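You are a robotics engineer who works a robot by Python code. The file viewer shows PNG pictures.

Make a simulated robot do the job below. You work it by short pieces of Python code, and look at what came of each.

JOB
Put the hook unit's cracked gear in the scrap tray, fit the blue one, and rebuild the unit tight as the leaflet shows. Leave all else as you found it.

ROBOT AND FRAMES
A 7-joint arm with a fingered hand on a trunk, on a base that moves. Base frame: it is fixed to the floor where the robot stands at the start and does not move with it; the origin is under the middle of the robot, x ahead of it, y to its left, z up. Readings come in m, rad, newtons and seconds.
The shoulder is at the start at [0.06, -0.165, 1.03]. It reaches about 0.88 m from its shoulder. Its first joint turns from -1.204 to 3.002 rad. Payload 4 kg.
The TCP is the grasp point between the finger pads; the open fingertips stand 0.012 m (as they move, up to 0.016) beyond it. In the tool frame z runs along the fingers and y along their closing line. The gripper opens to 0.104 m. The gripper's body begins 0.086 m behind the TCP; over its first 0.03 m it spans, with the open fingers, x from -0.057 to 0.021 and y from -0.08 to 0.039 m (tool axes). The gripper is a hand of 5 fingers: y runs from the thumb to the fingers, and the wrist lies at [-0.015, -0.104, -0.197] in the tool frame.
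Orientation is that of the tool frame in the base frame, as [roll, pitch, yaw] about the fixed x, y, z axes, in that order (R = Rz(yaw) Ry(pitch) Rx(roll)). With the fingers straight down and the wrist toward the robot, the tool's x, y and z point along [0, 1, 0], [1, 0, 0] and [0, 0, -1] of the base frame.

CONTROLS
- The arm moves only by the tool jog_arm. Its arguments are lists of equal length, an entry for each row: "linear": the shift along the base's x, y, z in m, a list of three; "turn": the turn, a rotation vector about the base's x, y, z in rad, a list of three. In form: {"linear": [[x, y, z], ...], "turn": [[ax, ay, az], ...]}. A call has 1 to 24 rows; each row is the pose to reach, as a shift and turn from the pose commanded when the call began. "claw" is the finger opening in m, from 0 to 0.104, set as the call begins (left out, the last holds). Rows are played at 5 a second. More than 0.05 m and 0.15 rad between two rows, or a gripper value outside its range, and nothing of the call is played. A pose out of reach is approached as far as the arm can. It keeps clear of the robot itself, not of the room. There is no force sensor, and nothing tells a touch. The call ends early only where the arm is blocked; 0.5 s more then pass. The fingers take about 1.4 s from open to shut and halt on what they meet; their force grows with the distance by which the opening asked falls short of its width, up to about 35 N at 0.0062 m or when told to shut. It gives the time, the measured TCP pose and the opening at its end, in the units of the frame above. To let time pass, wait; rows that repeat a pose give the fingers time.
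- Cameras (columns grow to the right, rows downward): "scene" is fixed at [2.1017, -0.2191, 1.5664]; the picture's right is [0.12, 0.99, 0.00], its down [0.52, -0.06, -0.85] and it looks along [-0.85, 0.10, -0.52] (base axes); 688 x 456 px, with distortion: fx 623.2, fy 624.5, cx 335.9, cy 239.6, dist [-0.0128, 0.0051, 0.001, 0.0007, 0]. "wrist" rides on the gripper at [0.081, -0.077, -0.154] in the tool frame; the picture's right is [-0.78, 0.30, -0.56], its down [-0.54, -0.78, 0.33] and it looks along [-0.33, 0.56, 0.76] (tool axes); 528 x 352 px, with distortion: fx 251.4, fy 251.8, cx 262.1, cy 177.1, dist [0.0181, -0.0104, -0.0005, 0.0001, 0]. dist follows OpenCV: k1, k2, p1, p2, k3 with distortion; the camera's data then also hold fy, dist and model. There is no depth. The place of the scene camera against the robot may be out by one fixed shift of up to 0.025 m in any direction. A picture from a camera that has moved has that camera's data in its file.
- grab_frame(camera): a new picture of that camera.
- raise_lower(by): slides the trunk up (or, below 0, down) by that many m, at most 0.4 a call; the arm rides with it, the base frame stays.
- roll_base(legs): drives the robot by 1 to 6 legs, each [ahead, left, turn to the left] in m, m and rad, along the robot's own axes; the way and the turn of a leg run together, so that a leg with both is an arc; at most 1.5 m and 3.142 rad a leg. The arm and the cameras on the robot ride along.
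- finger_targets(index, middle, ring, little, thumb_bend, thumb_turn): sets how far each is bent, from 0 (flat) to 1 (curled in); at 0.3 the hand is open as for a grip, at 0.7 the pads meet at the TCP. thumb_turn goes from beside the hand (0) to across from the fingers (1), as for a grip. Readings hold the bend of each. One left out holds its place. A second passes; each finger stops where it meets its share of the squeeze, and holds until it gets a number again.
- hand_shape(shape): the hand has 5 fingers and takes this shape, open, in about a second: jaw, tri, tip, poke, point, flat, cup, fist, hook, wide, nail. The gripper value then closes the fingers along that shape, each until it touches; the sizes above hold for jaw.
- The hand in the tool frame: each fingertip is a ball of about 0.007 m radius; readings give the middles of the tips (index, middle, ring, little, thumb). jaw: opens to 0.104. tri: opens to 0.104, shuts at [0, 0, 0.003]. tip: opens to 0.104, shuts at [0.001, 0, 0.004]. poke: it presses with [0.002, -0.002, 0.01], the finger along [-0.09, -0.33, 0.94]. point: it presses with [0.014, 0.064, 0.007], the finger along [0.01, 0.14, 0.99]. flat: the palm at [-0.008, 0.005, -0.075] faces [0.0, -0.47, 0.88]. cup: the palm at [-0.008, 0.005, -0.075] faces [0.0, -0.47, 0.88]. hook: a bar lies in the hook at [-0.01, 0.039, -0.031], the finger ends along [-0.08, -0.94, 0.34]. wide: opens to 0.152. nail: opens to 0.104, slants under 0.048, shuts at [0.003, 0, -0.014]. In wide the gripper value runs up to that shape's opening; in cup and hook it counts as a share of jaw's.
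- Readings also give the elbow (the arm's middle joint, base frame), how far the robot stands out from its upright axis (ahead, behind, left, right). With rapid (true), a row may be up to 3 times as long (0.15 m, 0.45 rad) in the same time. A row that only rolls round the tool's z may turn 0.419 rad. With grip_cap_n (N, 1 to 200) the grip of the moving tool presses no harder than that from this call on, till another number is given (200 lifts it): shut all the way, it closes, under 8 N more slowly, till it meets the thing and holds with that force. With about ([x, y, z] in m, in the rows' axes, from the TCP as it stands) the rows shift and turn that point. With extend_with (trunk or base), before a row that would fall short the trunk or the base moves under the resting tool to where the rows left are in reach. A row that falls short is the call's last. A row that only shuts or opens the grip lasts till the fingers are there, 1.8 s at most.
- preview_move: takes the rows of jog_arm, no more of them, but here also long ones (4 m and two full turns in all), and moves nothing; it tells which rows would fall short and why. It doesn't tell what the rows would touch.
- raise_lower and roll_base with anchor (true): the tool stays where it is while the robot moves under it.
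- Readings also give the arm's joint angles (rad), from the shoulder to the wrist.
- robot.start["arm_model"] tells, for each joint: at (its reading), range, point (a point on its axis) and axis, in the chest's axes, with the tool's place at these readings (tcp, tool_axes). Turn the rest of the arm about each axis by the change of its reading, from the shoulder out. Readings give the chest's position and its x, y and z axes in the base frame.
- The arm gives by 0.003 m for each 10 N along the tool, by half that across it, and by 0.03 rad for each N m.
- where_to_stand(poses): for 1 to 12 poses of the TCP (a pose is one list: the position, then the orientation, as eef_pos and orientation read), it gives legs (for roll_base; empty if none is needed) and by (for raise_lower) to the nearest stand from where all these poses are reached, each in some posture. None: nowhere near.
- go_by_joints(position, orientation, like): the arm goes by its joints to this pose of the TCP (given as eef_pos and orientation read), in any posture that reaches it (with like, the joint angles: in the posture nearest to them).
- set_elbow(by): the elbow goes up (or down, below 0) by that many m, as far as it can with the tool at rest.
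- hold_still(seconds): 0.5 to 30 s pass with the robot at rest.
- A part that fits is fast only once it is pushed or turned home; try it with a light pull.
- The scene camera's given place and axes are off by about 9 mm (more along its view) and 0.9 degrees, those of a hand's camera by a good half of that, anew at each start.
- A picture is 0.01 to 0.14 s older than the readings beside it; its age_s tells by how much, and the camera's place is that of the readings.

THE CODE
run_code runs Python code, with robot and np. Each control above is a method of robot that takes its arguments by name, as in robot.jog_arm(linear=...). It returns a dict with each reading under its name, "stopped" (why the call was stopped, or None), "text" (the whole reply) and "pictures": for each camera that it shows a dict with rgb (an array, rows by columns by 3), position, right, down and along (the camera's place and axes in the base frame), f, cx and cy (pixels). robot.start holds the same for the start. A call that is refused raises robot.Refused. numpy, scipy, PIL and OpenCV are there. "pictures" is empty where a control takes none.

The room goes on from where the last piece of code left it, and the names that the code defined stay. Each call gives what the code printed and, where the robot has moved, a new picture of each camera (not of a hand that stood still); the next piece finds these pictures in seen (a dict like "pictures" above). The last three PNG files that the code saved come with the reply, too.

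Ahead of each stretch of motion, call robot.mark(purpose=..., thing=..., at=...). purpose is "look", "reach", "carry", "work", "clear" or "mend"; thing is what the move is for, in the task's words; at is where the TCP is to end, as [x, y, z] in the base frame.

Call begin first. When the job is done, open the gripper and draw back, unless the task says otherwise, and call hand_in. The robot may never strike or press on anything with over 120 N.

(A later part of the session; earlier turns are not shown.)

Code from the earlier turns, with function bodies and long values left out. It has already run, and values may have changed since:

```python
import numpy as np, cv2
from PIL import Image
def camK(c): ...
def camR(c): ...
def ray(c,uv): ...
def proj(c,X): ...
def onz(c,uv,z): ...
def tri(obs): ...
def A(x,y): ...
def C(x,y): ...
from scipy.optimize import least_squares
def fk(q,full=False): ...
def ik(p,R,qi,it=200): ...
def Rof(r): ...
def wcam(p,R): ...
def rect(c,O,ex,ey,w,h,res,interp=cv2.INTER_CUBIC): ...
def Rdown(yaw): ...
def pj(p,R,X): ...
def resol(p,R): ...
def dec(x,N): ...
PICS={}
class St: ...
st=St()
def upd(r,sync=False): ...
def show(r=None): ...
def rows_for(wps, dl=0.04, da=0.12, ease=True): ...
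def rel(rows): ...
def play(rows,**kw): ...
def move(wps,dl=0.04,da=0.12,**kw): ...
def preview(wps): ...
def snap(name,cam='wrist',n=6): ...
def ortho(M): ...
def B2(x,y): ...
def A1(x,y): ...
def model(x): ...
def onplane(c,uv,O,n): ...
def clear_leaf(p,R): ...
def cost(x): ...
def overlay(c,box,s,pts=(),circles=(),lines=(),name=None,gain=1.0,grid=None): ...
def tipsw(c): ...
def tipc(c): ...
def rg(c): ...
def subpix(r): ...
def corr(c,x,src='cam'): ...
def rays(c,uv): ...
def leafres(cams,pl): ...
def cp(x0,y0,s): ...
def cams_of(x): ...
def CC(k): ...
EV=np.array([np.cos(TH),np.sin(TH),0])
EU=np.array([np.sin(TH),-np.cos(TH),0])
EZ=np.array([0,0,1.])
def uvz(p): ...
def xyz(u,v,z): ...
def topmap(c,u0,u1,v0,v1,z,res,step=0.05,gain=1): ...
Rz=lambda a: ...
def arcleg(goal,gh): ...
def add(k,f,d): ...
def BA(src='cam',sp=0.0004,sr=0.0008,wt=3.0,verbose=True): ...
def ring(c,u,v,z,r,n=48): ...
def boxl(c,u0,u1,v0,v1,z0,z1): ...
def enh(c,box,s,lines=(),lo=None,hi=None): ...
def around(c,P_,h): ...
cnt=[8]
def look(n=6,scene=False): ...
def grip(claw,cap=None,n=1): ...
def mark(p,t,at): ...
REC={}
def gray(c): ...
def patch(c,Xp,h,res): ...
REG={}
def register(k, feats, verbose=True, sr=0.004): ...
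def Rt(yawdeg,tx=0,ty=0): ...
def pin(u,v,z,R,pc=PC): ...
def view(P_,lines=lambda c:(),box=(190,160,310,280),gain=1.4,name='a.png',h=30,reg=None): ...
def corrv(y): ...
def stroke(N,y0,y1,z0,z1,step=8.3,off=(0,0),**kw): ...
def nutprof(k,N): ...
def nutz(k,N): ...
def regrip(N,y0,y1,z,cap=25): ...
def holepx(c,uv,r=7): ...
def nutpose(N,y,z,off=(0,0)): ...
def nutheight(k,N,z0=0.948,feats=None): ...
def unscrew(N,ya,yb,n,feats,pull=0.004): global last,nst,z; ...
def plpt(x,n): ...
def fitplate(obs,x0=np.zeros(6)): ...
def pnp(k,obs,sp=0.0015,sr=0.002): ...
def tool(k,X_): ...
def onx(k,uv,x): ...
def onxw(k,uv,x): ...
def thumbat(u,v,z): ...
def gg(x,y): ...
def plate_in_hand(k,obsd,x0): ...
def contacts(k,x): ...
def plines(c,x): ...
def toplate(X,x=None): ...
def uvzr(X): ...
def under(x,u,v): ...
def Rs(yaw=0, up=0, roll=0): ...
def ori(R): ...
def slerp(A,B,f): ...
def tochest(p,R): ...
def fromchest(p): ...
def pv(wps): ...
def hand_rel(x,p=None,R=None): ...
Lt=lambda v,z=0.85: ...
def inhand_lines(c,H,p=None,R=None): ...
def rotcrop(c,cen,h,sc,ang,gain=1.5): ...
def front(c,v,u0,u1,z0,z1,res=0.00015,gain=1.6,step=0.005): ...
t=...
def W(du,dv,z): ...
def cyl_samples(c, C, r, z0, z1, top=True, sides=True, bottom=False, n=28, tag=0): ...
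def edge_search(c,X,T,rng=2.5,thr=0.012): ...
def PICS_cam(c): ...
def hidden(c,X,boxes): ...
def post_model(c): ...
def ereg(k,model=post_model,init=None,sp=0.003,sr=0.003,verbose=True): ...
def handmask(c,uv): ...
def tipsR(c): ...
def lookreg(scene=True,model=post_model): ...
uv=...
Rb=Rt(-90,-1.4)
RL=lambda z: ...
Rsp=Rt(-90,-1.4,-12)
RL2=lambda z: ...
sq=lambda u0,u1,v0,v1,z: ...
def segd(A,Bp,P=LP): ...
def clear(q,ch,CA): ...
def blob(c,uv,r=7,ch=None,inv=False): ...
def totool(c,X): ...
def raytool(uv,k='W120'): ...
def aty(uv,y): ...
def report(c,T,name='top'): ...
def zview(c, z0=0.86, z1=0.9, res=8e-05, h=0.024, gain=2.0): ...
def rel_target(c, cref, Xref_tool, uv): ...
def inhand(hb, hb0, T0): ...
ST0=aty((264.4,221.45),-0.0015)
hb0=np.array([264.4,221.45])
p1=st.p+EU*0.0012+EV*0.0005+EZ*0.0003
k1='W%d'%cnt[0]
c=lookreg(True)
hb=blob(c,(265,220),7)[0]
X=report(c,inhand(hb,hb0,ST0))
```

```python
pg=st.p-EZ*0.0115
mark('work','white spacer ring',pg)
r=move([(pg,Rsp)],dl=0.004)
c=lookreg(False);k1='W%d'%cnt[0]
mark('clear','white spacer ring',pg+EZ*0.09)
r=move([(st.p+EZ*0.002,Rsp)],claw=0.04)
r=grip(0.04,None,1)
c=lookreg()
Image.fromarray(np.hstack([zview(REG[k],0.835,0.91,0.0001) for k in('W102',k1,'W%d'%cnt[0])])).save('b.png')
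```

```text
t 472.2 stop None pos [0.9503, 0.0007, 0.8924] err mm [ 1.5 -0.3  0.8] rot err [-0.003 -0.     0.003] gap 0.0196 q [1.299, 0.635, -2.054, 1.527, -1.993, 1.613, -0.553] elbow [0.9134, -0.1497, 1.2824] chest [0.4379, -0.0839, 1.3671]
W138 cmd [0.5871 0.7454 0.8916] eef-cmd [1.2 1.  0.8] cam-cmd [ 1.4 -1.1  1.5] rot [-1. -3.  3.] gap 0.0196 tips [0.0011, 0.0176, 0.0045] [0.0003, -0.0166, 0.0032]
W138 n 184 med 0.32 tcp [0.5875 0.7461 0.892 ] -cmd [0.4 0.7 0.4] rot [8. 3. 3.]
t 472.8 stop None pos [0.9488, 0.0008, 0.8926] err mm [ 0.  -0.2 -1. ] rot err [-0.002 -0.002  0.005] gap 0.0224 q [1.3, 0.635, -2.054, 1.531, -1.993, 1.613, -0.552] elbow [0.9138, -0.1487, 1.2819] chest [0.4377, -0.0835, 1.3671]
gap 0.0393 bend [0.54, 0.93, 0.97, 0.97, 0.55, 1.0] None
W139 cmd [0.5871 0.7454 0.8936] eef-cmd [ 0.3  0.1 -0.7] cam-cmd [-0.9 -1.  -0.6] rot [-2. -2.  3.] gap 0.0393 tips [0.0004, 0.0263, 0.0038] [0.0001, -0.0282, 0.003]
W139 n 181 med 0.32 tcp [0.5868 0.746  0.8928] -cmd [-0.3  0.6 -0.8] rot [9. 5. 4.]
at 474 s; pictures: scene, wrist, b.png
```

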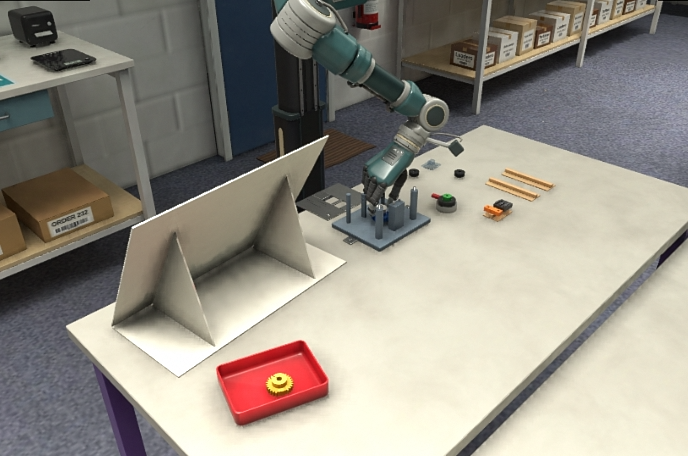

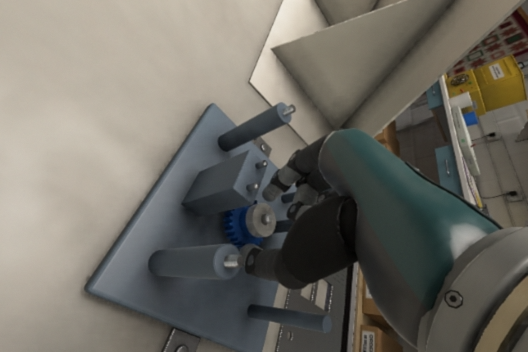

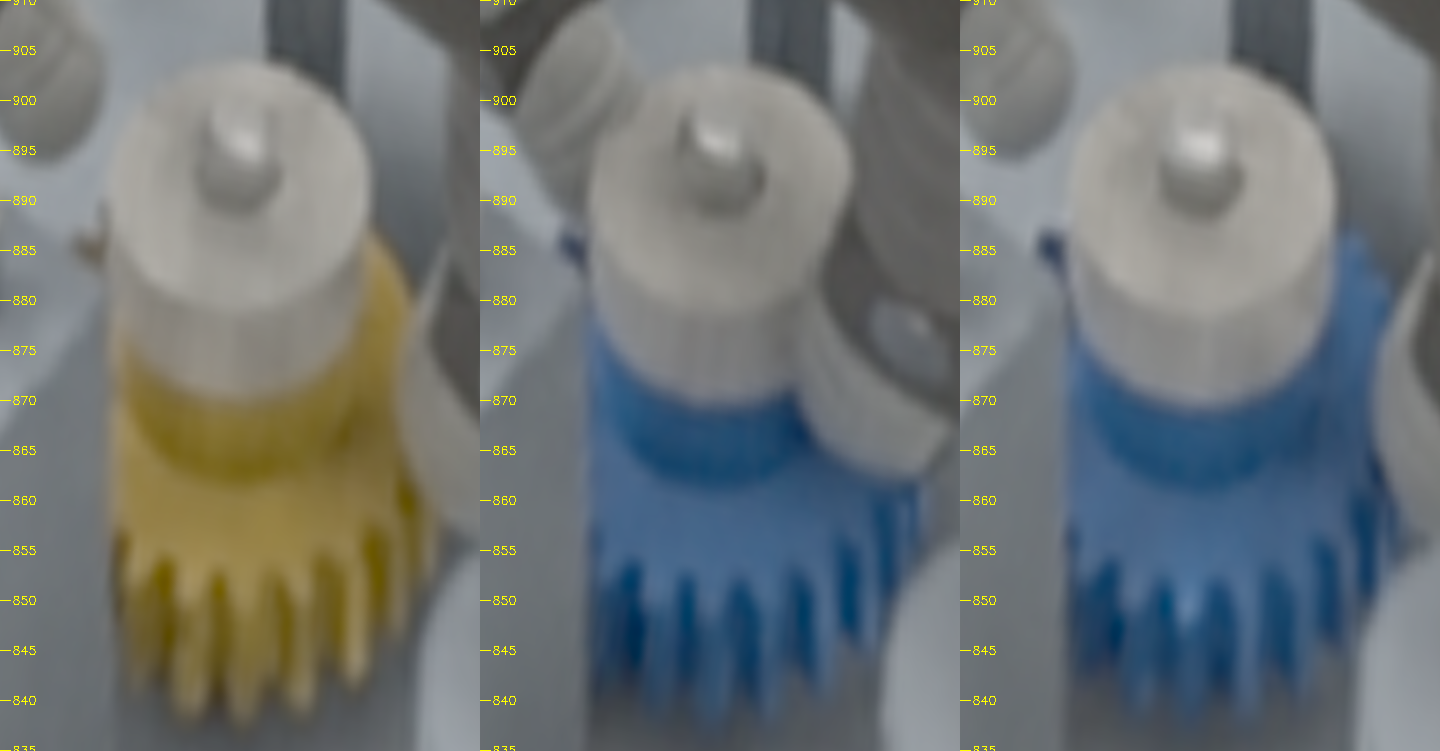

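```python
k_,p_,R_=REC['cup_rest']
mark('reach','cup with bobbin case and bobbin',p_)
r=move([(st.p+EZ*0.045,st.R)],dl=0.045)
w=[(xyz(0.565,0.755,0.978),Rt(-90,-1.4,-8)),(xyz(0.46,0.795,0.975),Rb),(xyz(0.433,0.804,0.93),Rb),(p_+EZ*0.028,R_)]
r=move(w,dl=0.04,claw=0.062)
c=look(scene=True);s=CC('S%d'%cnt[0])
t_,Rr=PICS_cam(c);print(uvz(t_))
Image.fromarray(np.hstack([topmap(REG['W95'],0.555,0.62,0.70,0.78,0.918,0.00015,0.01,1.8),topmap(c,0.397,0.462,0.76,0.84,0.8745,0.00015,0.01,1.8),topmap(CC('S129'),0.397,0.462,0.76,0.84,0.8745,0.00015,0.01,1.5)])).save('a.png')
```

```text
t 474.5 stop None pos [0.9491, 0.0016, 0.9377] err mm [ 0.3  0.6 -0.9] rot err [-0.002 -0.003  0.003] gap 0.0396 q [1.382, 0.691, -2.032, 1.639, -1.96, 1.689, -0.552] elbow [0.9172, -0.1668, 1.306] chest [0.4383, -0.084, 1.3673]
t 476.6 stop None pos [0.9002, 0.1609, 0.8929] err mm [ 1.9 -0.3 -0.1] rot err [-0.001  0.001 -0.   ] gap 0.0605 q [1.253, 0.253, -1.986, 1.295, -2.016, 1.653, -0.335] elbow [0.8681, -0.0277, 1.2598] chest [0.437, -0.083, 1.3714]
W140 cmd [0.43  0.805 0.893] eef-cmd [ 1.5  1.3 -0.1] cam-cmd [ 0.6  1.4 -1. ] rot [ 0. -1. -1.] gap 0.0605 tips [-0.0003, 0.0383, 0.0042] [0.0005, -0.0386, 0.003]
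[0.4306 0.8064 0.892 ]
at 477 s; pictures: scene, wrist, a.png
```

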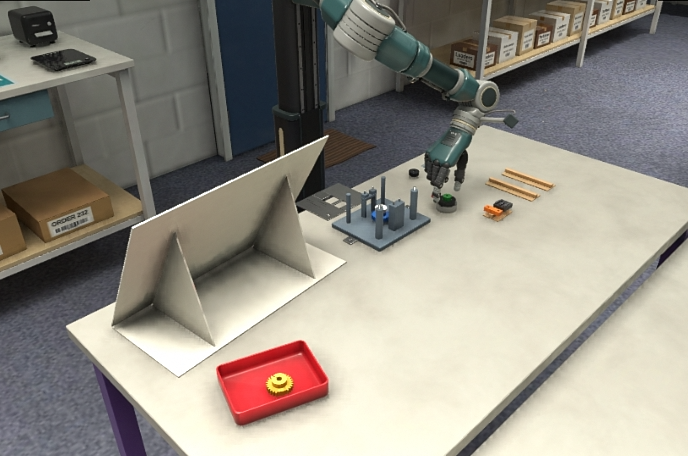

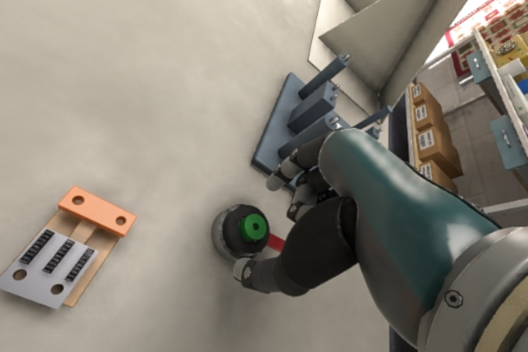

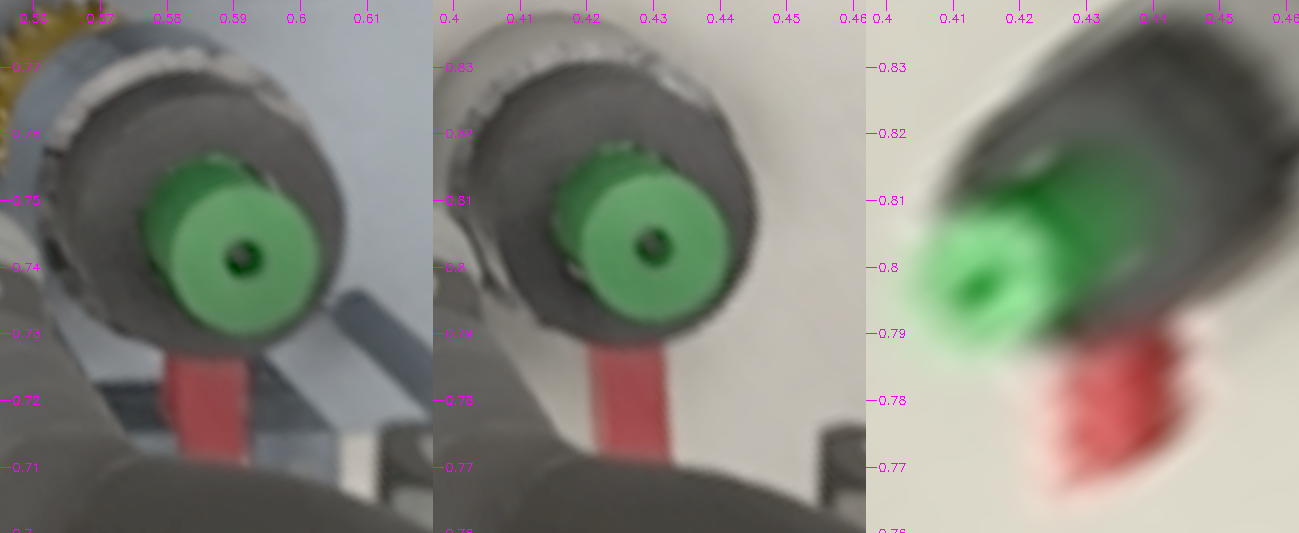

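```python
import inspect, os
print(os.getcwd(), len(os.listdir('.')))
print(sorted(os.listdir('.'))[-60:])
print(REC.keys())
print(uvz(st.p), ori(st.R))
print(st.r.keys())
```

```text
/workdir/runs/start0 10
['.link', '.mark', '.new', '.shown', 'a.png', 'b.png', 'c.png', 'now.json', 'pics', 'printed.txt']
dict_keys(['lid', 'nutL', 'nutR', 'plate', 'dog_unit', 'dog_rest', 'bar_unit', 'bar_rest', 'cup_unit', 'cup_rest', 'sp_unit', 'sp_rest', 'gear_unit'])
[0.43  0.805 0.893] [3.1171580440618722, 0.0, 0.6682109475365461]
dict_keys(['stopped', 'text', 'time', 'eef_pos', 'orientation', 'finger_gap', 'shape', 'bend', 'fingertips', 'joint angles', 'elbow', "joints allow a turn about the tool's z of", 'trunk travel left (down, up)', 'robot x, y, heading', 'stands out', 'chest position', 'chest axes', 'pictures'])
at 477 s; pictures: none, as the robot has not moved
```

```python
from PIL import Image
print(list(PICS.keys())[-10:], PICS['W140'].keys())
print(REC['cup_unit'], REC['cup_rest'])
def montage(names, fn, s=1.5, cols=2, gain=1.3, box=None):
    ims=[]
    for n in names:
        im=PICS[n]['rgb'].astype(float)*gain
        im=Image.fromarray(np.clip(im,0,255).astype(np.uint8))
        if box: im=im.crop(box)
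        ims.append(im.resize((int(im.width*s),int(im.height*s)),Image.BICUBIC))
    w,h=ims[0].size; rows=(len(ims)+cols-1)//cols
    M=Image.new('RGB',(w*cols,h*rows))
    for i,im in enumerate(ims): M.paste(im,((i%cols)*w,(i//cols)*h))
    M.save(fn)
montage(['W95','W96','W97','W99'],'a.png',1.5)
montage(['W100','W140'],'b.png',1.5)
```

```text
['W134', 'W135', 'W136', 'W137', 'S137', 'W138', 'W139', 'S139', 'W140', 'S140'] dict_keys(['position', 'right', 'down', 'along', 'f', 'cx', 'cy', 'fy', 'dist', 'model', 'age_s', 'rgb', 'tcp', 'R', 'tips', 'cmd', 'gap', 'tcpc'])
('W96', array([0.9497, 0.0007, 0.9079]), array([[ 0.7849,  0.6194,  0.0151],
       [ 0.6196, -0.7847, -0.0192],
       [-0.    ,  0.0244, -0.9997]]), 0.0412) ('W99', array([0.8983, 0.1612, 0.865 ]), array([[ 0.7849,  0.6194,  0.0151],
       [ 0.6196, -0.7847, -0.0192],
       [ 0.    ,  0.0244, -0.9997]]))
at 477 s; pictures: a.png, b.png
```

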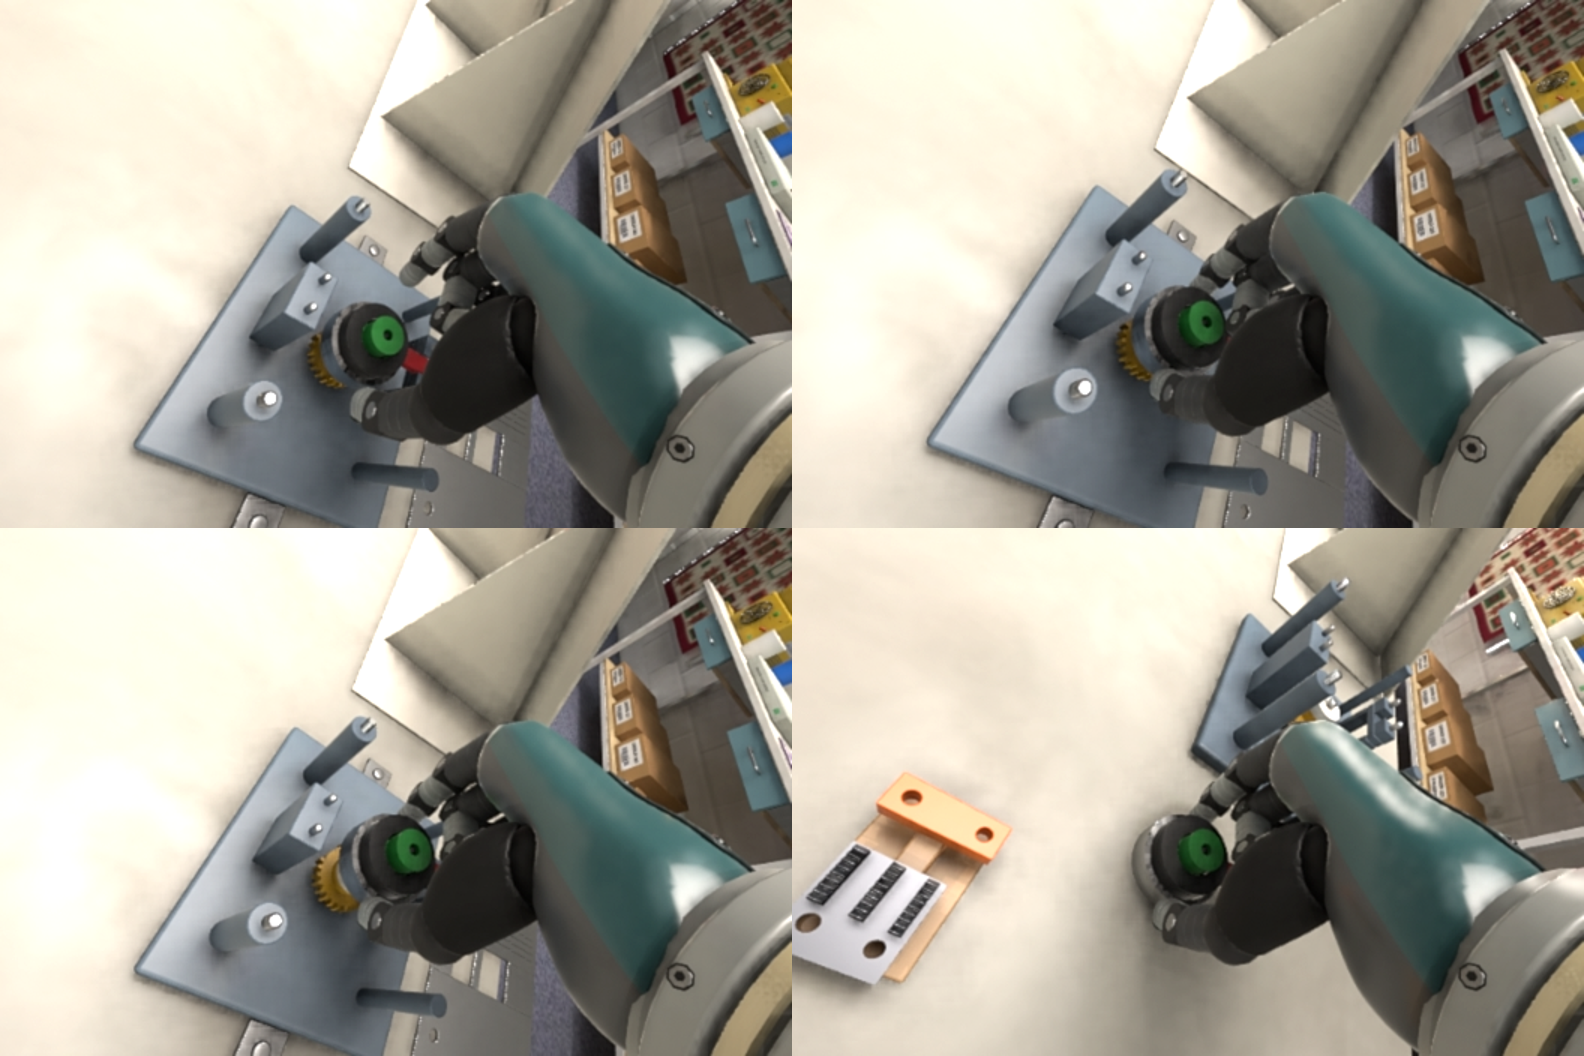

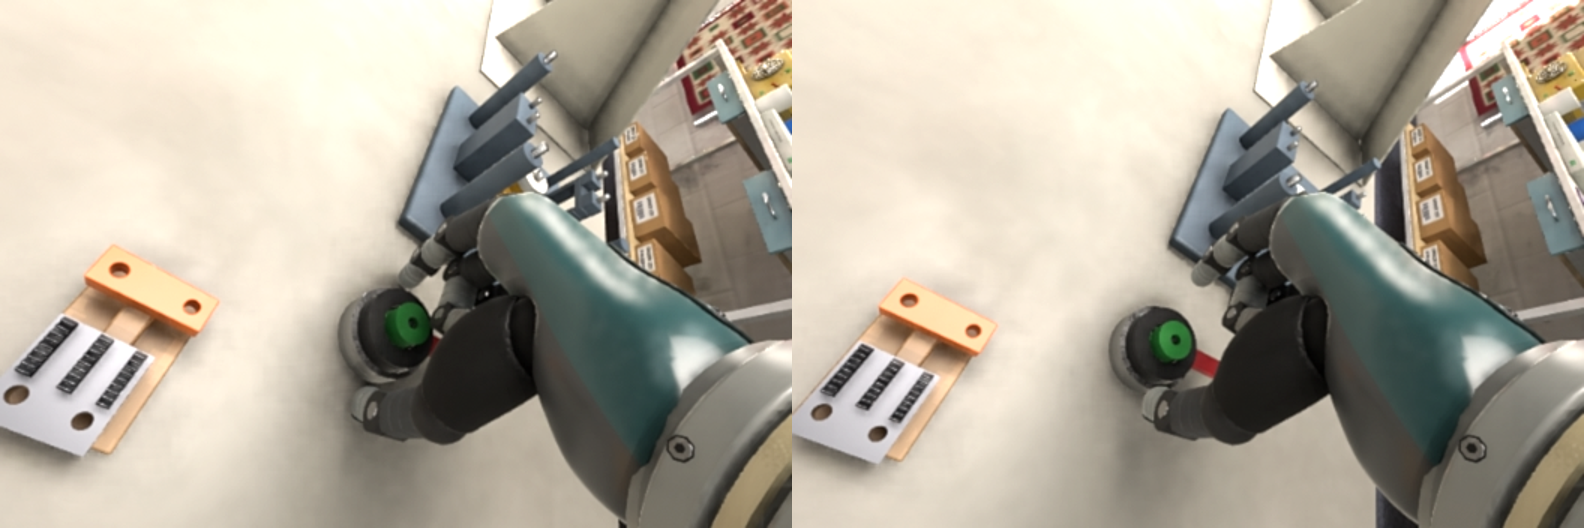

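```python
print([k for k in PICS if k[1:] in ('89','95','96','97','98','99','100','140')])
print('W95' in REG, 'W140' in REG, list(REG.keys())[-8:])
c95=PICS_cam(PICS['W95']) if True else None
print(type(c95), c95.keys())
t=topmap(c95,0.555,0.62,0.695,0.775,0.9175,0.0001,0.005,1.8)
print(type(t))
```

```text
['W89', 'S89', 'W95', 'S95', 'W96', 'S96', 'W97', 'S97', 'W98', 'S98', 'W99', 'W100', 'S100', 'W140', 'S140']
True False ['W128', 'W133', 'W134', 'W135', 'W136', 'W137', 'W138', 'W139']
Traceback (most recent call last):
  File "code170", line 4, in <module>
    print(type(c95), c95.keys())
                     ^^^^^^^^
AttributeError: 'tuple' object has no attribute 'keys'
at 477 s; pictures: none, as the robot has not moved
```

```python
print([type(x) for x in c95], [np.shape(x) for x in c95])
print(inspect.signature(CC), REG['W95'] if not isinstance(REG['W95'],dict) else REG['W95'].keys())
c95=CC('W95'); print(type(c95), c95.keys())
t=topmap(c95,0.555,0.62,0.695,0.775,0.9175,0.0001,0.005,1.8)
print(type(t), getattr(t,'size',None))
```

```text
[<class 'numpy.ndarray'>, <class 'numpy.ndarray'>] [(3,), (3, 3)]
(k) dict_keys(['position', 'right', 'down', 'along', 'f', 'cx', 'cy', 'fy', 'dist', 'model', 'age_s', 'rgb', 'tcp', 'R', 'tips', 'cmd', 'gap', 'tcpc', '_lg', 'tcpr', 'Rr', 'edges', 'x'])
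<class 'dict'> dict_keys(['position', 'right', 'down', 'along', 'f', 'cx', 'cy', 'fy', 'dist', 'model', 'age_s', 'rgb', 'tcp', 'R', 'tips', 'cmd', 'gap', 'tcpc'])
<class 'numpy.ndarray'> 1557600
at 477 s; pictures: none, as the robot has not moved
```

```python
def side(ims,fn):
    ims=[np.asarray(i) for i in ims]
    h=max(i.shape[0] for i in ims)
    M=np.concatenate([np.pad(i,((0,h-i.shape[0]),(0,6),(0,0))) for i in ims],1)
    Image.fromarray(M.astype(np.uint8)).save(fn)
t1=topmap(REG['W95'],0.557,0.617,0.695,0.775,0.9175,0.0001,0.005,1.8)
c140=CC('W140')
t2=topmap(c140,0.3955,0.4555,0.7567,0.8367,0.874,0.0001,0.005,1.8)
side([t1,t2],'a.png')
t3=topmap(CC('S95'),0.557,0.617,0.695,0.775,0.9175,0.0001,0.005,1.5)
t4=topmap(CC('S140'),0.3955,0.4555,0.7567,0.8367,0.874,0.0001,0.005,1.5)
t5=topmap(CC('S100'),0.3955,0.4555,0.7567,0.8367,0.874,0.0001,0.005,1.5)
side([t3,t4,t5],'b.png')
```

```text
at 477 s; pictures: a.png, b.png
```

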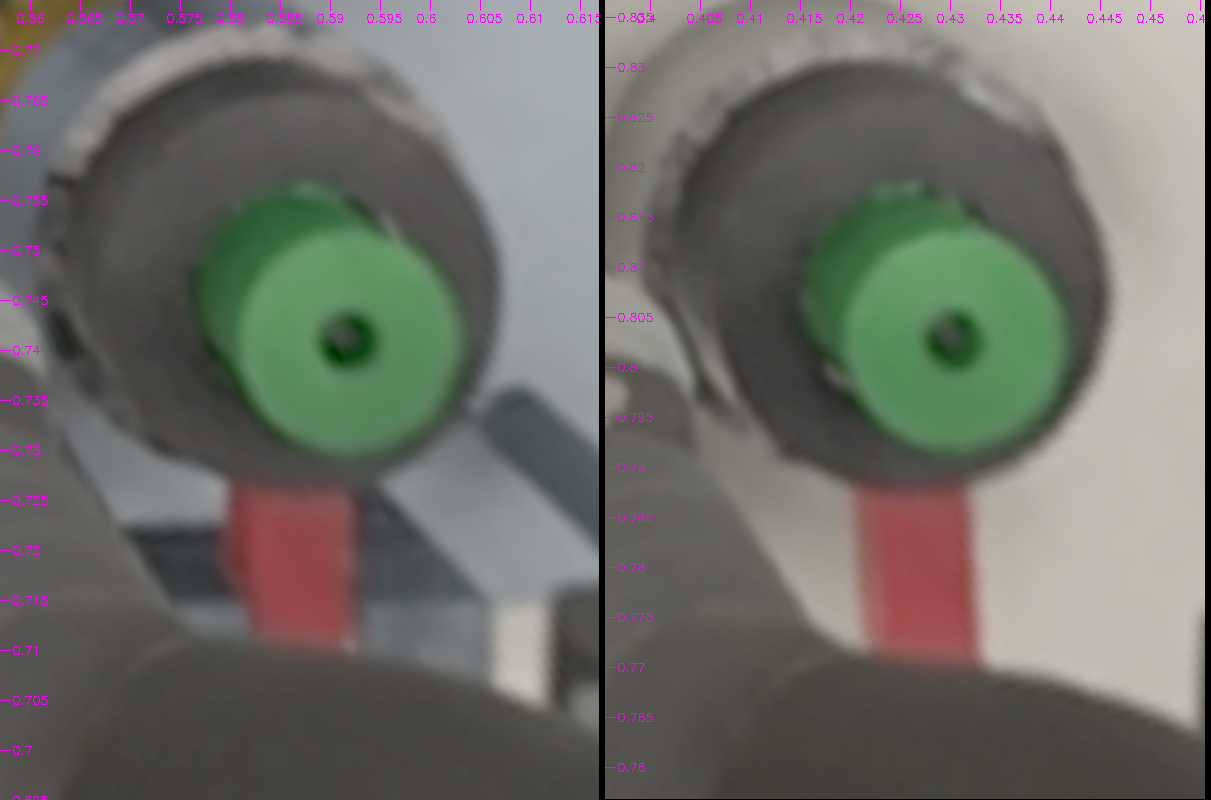

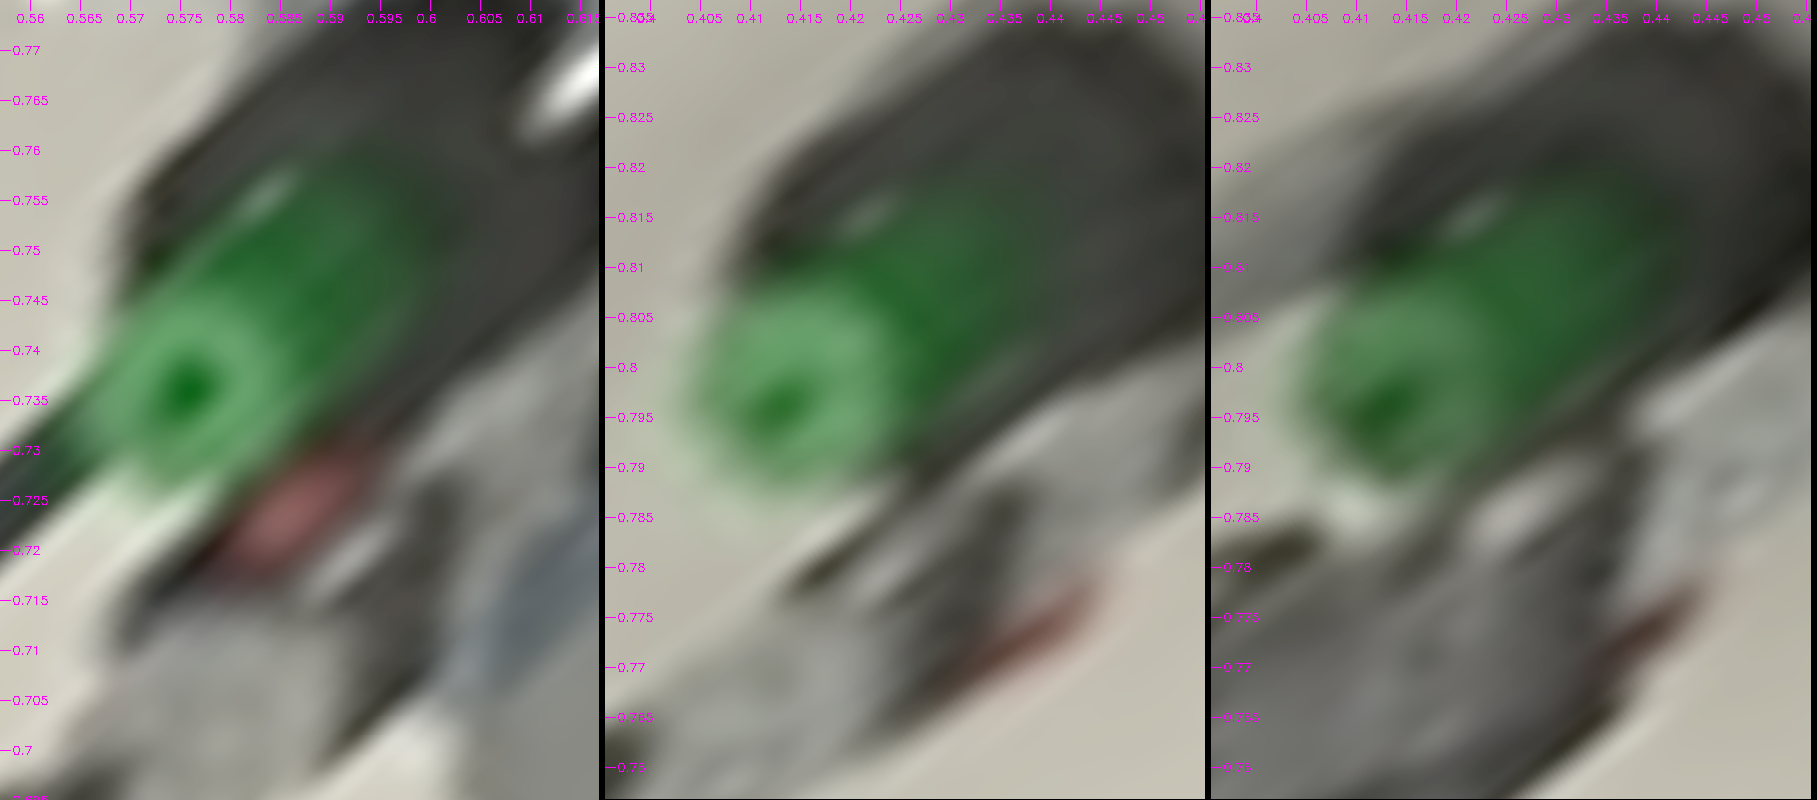

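```python
def greenhole(c, guess=None):
    im=c['rgb'].astype(float)
    g=(im[...,1]-np.maximum(im[...,0],im[...,2]))
    import cv2
    m=(g>18).astype(np.uint8)
    m[:, 330:]=0 if guess is None else m[:,330:]
    m[:150]=0
    n,lab,stt,cen=cv2.connectedComponentsWithStats(m)
    i=1+np.argmax(stt[1:,4]); 
    x,y,w,h_,a=stt[i]
    G=cv2.GaussianBlur(im[...,1],(0,0),1.5)
    sub=G[y:y+h_,x:x+w].copy()
    # hole = darkest spot surrounded by bright
    Gb=cv2.GaussianBlur(im[...,1],(0,0),5)[y:y+h_,x:x+w]
    mm=cv2.erode(cv2.morphologyEx((lab==i).astype(np.uint8),cv2.MORPH_CLOSE,np.ones((9,9),np.uint8)),np.ones((11,11),np.uint8))[y:y+h_,x:x+w]
    d=(sub-Gb)*mm
    j=np.unravel_index(np.argmin(d),d.shape)
    return blob(c,(x+j[1],y+j[0]),r=6,ch=1)
for k,z in [('W95',0.9257),('W96',0.9257),('W97',0.9457),('W98',None),('W99',0.8822),('W100',0.8822),('W140',0.8822)]:
    c=REG.get(k) or CC(k)
    uv=greenhole(c)
    s=f"{k} px {np.round(uv,2)} cmd {np.round(uvz(c['cmd'] if np.ndim(c['cmd'])==1 else c['cmd'][0]),4)} tcpc {np.round(uvz(c['tcpc']),4)}"
    if 'tcpr' in c: s+=f" tcpr {np.round(uvz(c['tcpr']),4)}"
    if z: 
        X=onz(c,uv,z); s+=f" X {np.round(uvz(X),4)} tool {np.round(totool(c,X)*1000,1)}"
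    print(s)
print(Rt(-87,-1.4)@Rt(-90,-1.4).T)
```

```text
Traceback (most recent call last):
  File "code173", line 22, in <module>
    s=f"{k} px {np.round(uv,2)} cmd {np.round(uvz(c['cmd'] if np.ndim(c['cmd'])==1 else c['cmd'][0]),4)} tcpc {np.round(uvz(c['tcpc']),4)}"
                ~~~~~~~~^^^^^^
ValueError: setting an array element with a sequence. The requested array has an inhomogeneous shape after 1 dimensions. The detected shape was (2,) + inhomogeneous part.
at 477 s; pictures: none, as the robot has not moved
```

```python
print(uv, PICS['W95']['cmd'])
_gh=greenhole
def gh(c): return np.array(_gh(c)[0])
for k,z in [('W95',0.9257),('W96',0.9257),('W97',0.9457),('W98',None),('W99',0.8822),('W100',0.8822),('W140',0.8822)]:
    c=REG.get(k) or CC(k)
    uv=gh(c)
    cm=c['cmd'][0] if isinstance(c['cmd'],(tuple,list)) else c['cmd']
    s=f"{k} px {np.round(uv,2)} cmd {np.round(uvz(cm),4)} tcpc {np.round(uvz(c['tcpc']),4)}"
    if 'tcpr' in c: s+=f" tcpr {np.round(uvz(c['tcpr']),4)}"
    if z: 
        X=onz(c,uv,z); s+=f" X {np.round(uvz(X),4)} tool {np.round(totool(c,X)*1000,1)}"
    print(s)
print(Rt(-87,-1.4)@Rt(-90,-1.4).T)
```

```text
(array([258.2942, 222.8393]), np.float32(3.1146142)) (array([0.9509, 0.0002, 0.9337]), array([[ 0.7849,  0.6194,  0.0151],
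       [ 0.6196, -0.7847, -0.0192],
       [-0.    ,  0.0244, -0.9997]]))
W95 px [258.29 222.84] cmd [0.589  0.7465 0.9337] tcpc [0.5885 0.7454 0.9331] tcpr [0.5891 0.7456 0.9344] X [0.5877 0.745  0.9257] tool [-0.7 -1.4  8.7]
W96 px [276.27 214.07] cmd [0.5878 0.7459 0.9079] tcpc [0.5885 0.7432 0.9068] tcpr [0.5879 0.7443 0.9084] X [0.5868 0.7452 0.9257] tool [  1.   -0.9 -17.3]
W97 px [276.01 213.98] cmd [0.5878 0.7459 0.9279] tcpc [0.5882 0.7449 0.9267] tcpr [0.5878 0.7449 0.928 ] X [0.5865 0.7463 0.9457] tool [  1.5  -1.1 -17.7]
W98 px [276.28 213.94] cmd [0.43  0.805 0.868] tcpc [0.4263 0.8026 0.8686]
W99 px [275.95 213.85] cmd [0.43  0.805 0.865] tcpc [0.4282 0.8049 0.8655] X [0.4273 0.8059 0.8822] tool [  1.   -0.5 -16.7]
W100 px [275.19 214.82] cmd [0.43  0.805 0.865] tcpc [0.4282 0.8037 0.8661] X [0.4266 0.8047 0.8822] tool [  1.   -1.2 -16.2]
W140 px [255.47 226.14] cmd [0.43  0.805 0.893] tcpc [0.4306 0.8064 0.892 ] X [0.4261 0.8067 0.8822] tool [ 0.3 -4.8  9.7]
[[ 0.9986 -0.0523  0.    ]
 [ 0.0523  0.9986  0.    ]
 [ 0.      0.      1.    ]]
at 477 s; pictures: none, as the robot has not moved
```

```python
Rg=Rt(-87.2,-1.4)
P=xyz(0.4268,0.8045,0.865)
print(pv([(P,Rg)]))
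mark('reach','grey cup with bobbin case and bobbin',P)
r=move([(xyz(0.4268,0.8045,0.880),Rg),(P,Rg)],dl=0.013)
print(r['stopped'], np.round(uvz(r['eef_pos']),4))
c=look(); 
uv=gh(c); X=onz(c,uv,0.8822); print(uv, np.round(uvz(c['tcpc']),4), np.round(totool(c,X)*1000,1))
print(cnt)
```

```text
every row is in reach
t 477.7 stop None pos [0.8948, 0.1645, 0.8662] err mm [-1.1  1.1  1.2] rot err [ 0.     0.003 -0.002] gap 0.0605 q [1.208, 0.218, -2.014, 1.234, -2.053, 1.597, -0.368] elbow [0.8606, -0.0239, 1.2458] chest [0.4369, -0.0829, 1.3713]
None [0.4253 0.8043 0.8662]
W141 cmd [0.4268 0.8045 0.865 ] eef-cmd [-1.5 -0.2  1.2] cam-cmd [-1.1 -1.5 -0.1] rot [-3.  2. -2.] gap 0.0605 tips [-0.0003, 0.0383, 0.0042] [0.0005, -0.0386, 0.003]
[277.0116 211.7799] [0.4257 0.803  0.8649] [  1.    1.1 -17.3]
[141]
at 478 s; pictures: scene, wrist
```

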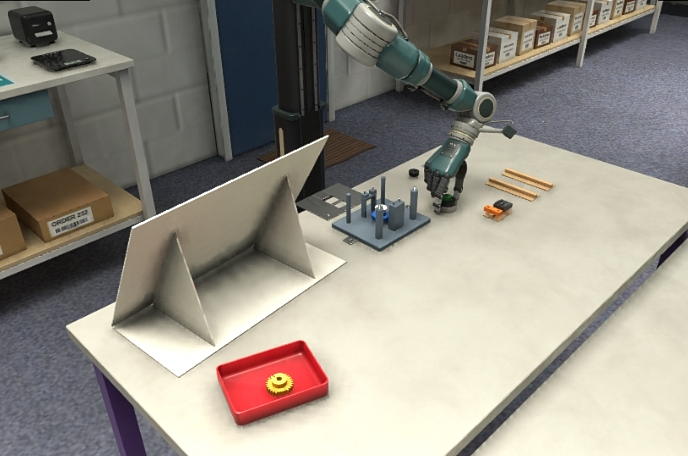

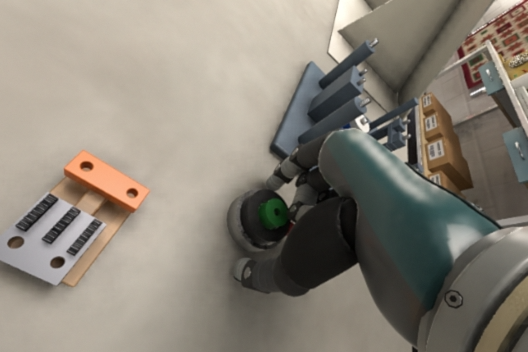

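```python
P=xyz(0.4284,0.8045,0.865)
r=move([(P,Rg)])
c=look(); uv=gh(c); X=onz(c,uv,0.8822); print(uv, np.round(totool(c,X)*1000,1))
grip(0,15)
c=look(); uv=gh(c); X=onz(c,uv,0.8822); print(uv, np.round(totool(c,X)*1000,1))
montage(['W96','W99','W142','W143'],'a.png',6,box=(215,170,335,290),gain=1.6)
```

```text
t 478.4 stop None pos [0.8964, 0.1628, 0.8642] err mm [-0.5  0.6 -0.8] rot err [-0.002  0.004 -0.001] gap 0.0605 q [1.208, 0.223, -2.014, 1.239, -2.056, 1.595, -0.368] elbow [0.8613, -0.022, 1.2451] chest [0.4368, -0.0829, 1.3713]
W142 cmd [0.4284 0.8045 0.865 ] eef-cmd [-0.8 -0.  -0.8] cam-cmd [ 0.8 -1.7  0.7] rot [-3.  1. -2.] gap 0.0605 tips [-0.0003, 0.0383, 0.0042] [0.0005, -0.0386, 0.003]
[277.2233 213.8375] [ -0.2   0.2 -16.5]
gap 0.0409 bend [0.54, 0.97, 0.99, 1.0, 0.54, 1.0] None
W143 cmd [0.4284 0.8045 0.865 ] eef-cmd [-0.5  0.  -0.8] cam-cmd [ 1.  -1.6  0.6] rot [-3.  1. -2.] gap 0.0409 tips [0.001, 0.0267, 0.0039] [-0.0002, -0.0293, 0.0029]
[275.0255 213.1724] [  1.8  -0.4 -16.6]
at 480 s; pictures: scene, wrist, a.png
```

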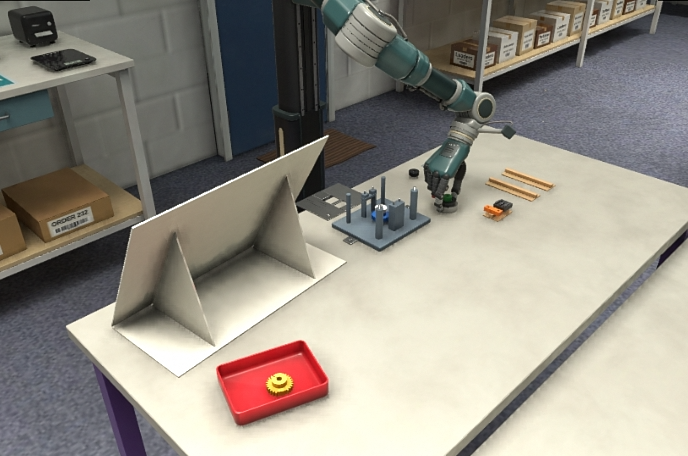

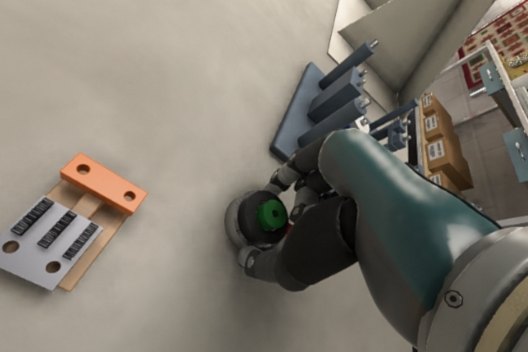

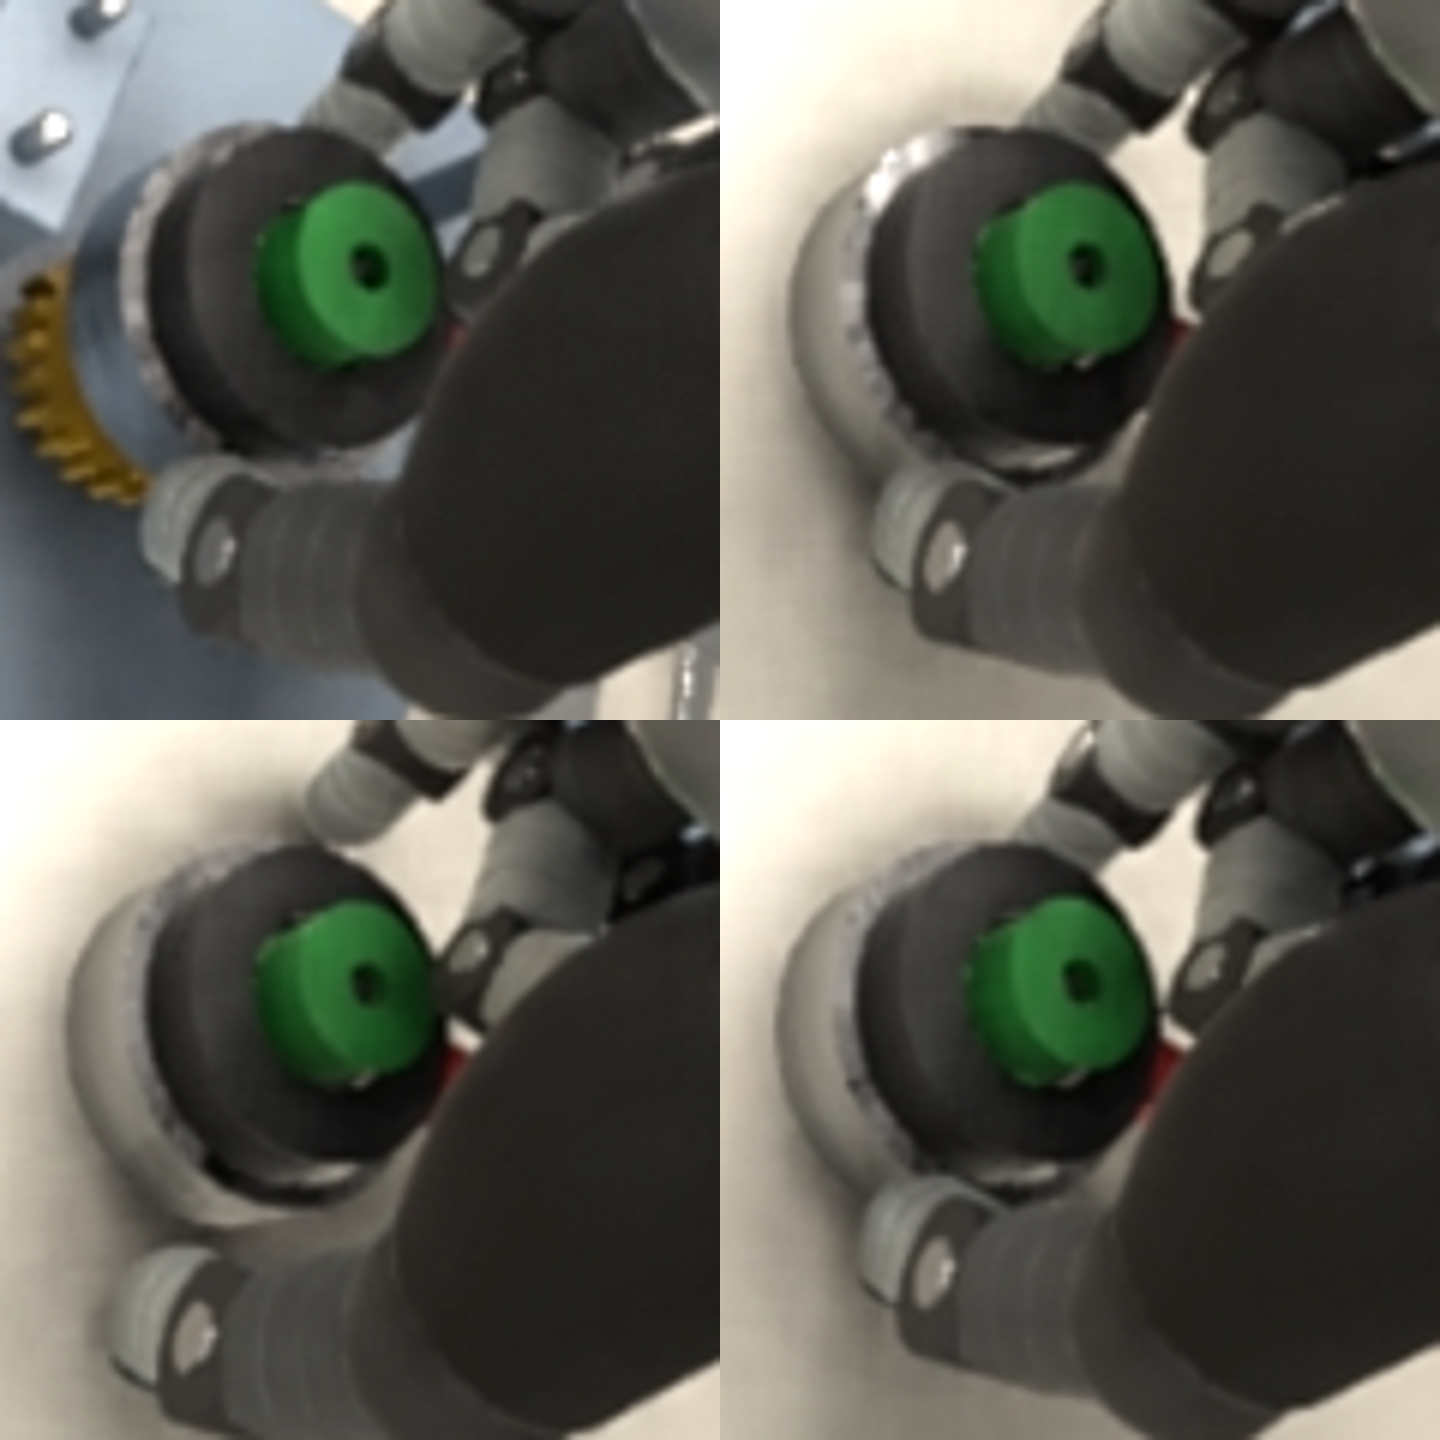

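```python
P=xyz(0.5872,0.7445,0.928)
wps=[(xyz(0.4284,0.8045,0.880),Rg),(xyz(0.432,0.802,0.93),Rg),(xyz(0.465,0.785,0.972),Rb),(xyz(0.55,0.757,0.976),Rb),(xyz(0.5860,0.745,0.966),Rb),(xyz(0.5872,0.7445,0.945),Rb),(P,Rb)]
print(pv(wps))
mark('carry','grey cup with bobbin case and bobbin',xyz(0.5872,0.7445,0.908))
r=move(wps,dl=0.028)
c=lookreg()
uv=gh(c); X=onz(c,uv,uvz(c['tcpr'])[2]+0.0170); print(uv, np.round(uvz(X),4), np.round(totool(c,X)*1000,1))
montage(['W97','W%d'%cnt[0]],'a.png',5,box=(170,130,335,310),gain=1.6)
```

```text
every row is in reach
t 483.0 stop None pos [0.949, 0.0029, 0.9292] err mm [0.8 2.5 1.2] rot err [-0.006 -0.001 -0.003] gap 0.0404 q [1.358, 0.726, -2.068, 1.756, -2.133, 1.627, -0.323] elbow [0.9165, -0.1775, 1.3068] chest [0.4391, -0.0857, 1.3711]
W144 cmd [0.5872 0.7445 0.928 ] eef-cmd [-1.5  2.2  1.2] cam-cmd [-1.6 -0.3 -0.1] rot [-4. -6. -5.] gap 0.0404 tips [0.001, 0.0267, 0.0039] [-0.0002, -0.0293, 0.0029]
W144 n 190 med 0.29 tcp [0.5855 0.7453 0.9287] -cmd [-1.7  0.8  0.7] rot [ 2.  8. -6.]
[274.3546 213.0476] [0.5844 0.7479 0.9457] [  2.6  -0.9 -17. ]
at 483 s; pictures: scene, wrist, a.png
```

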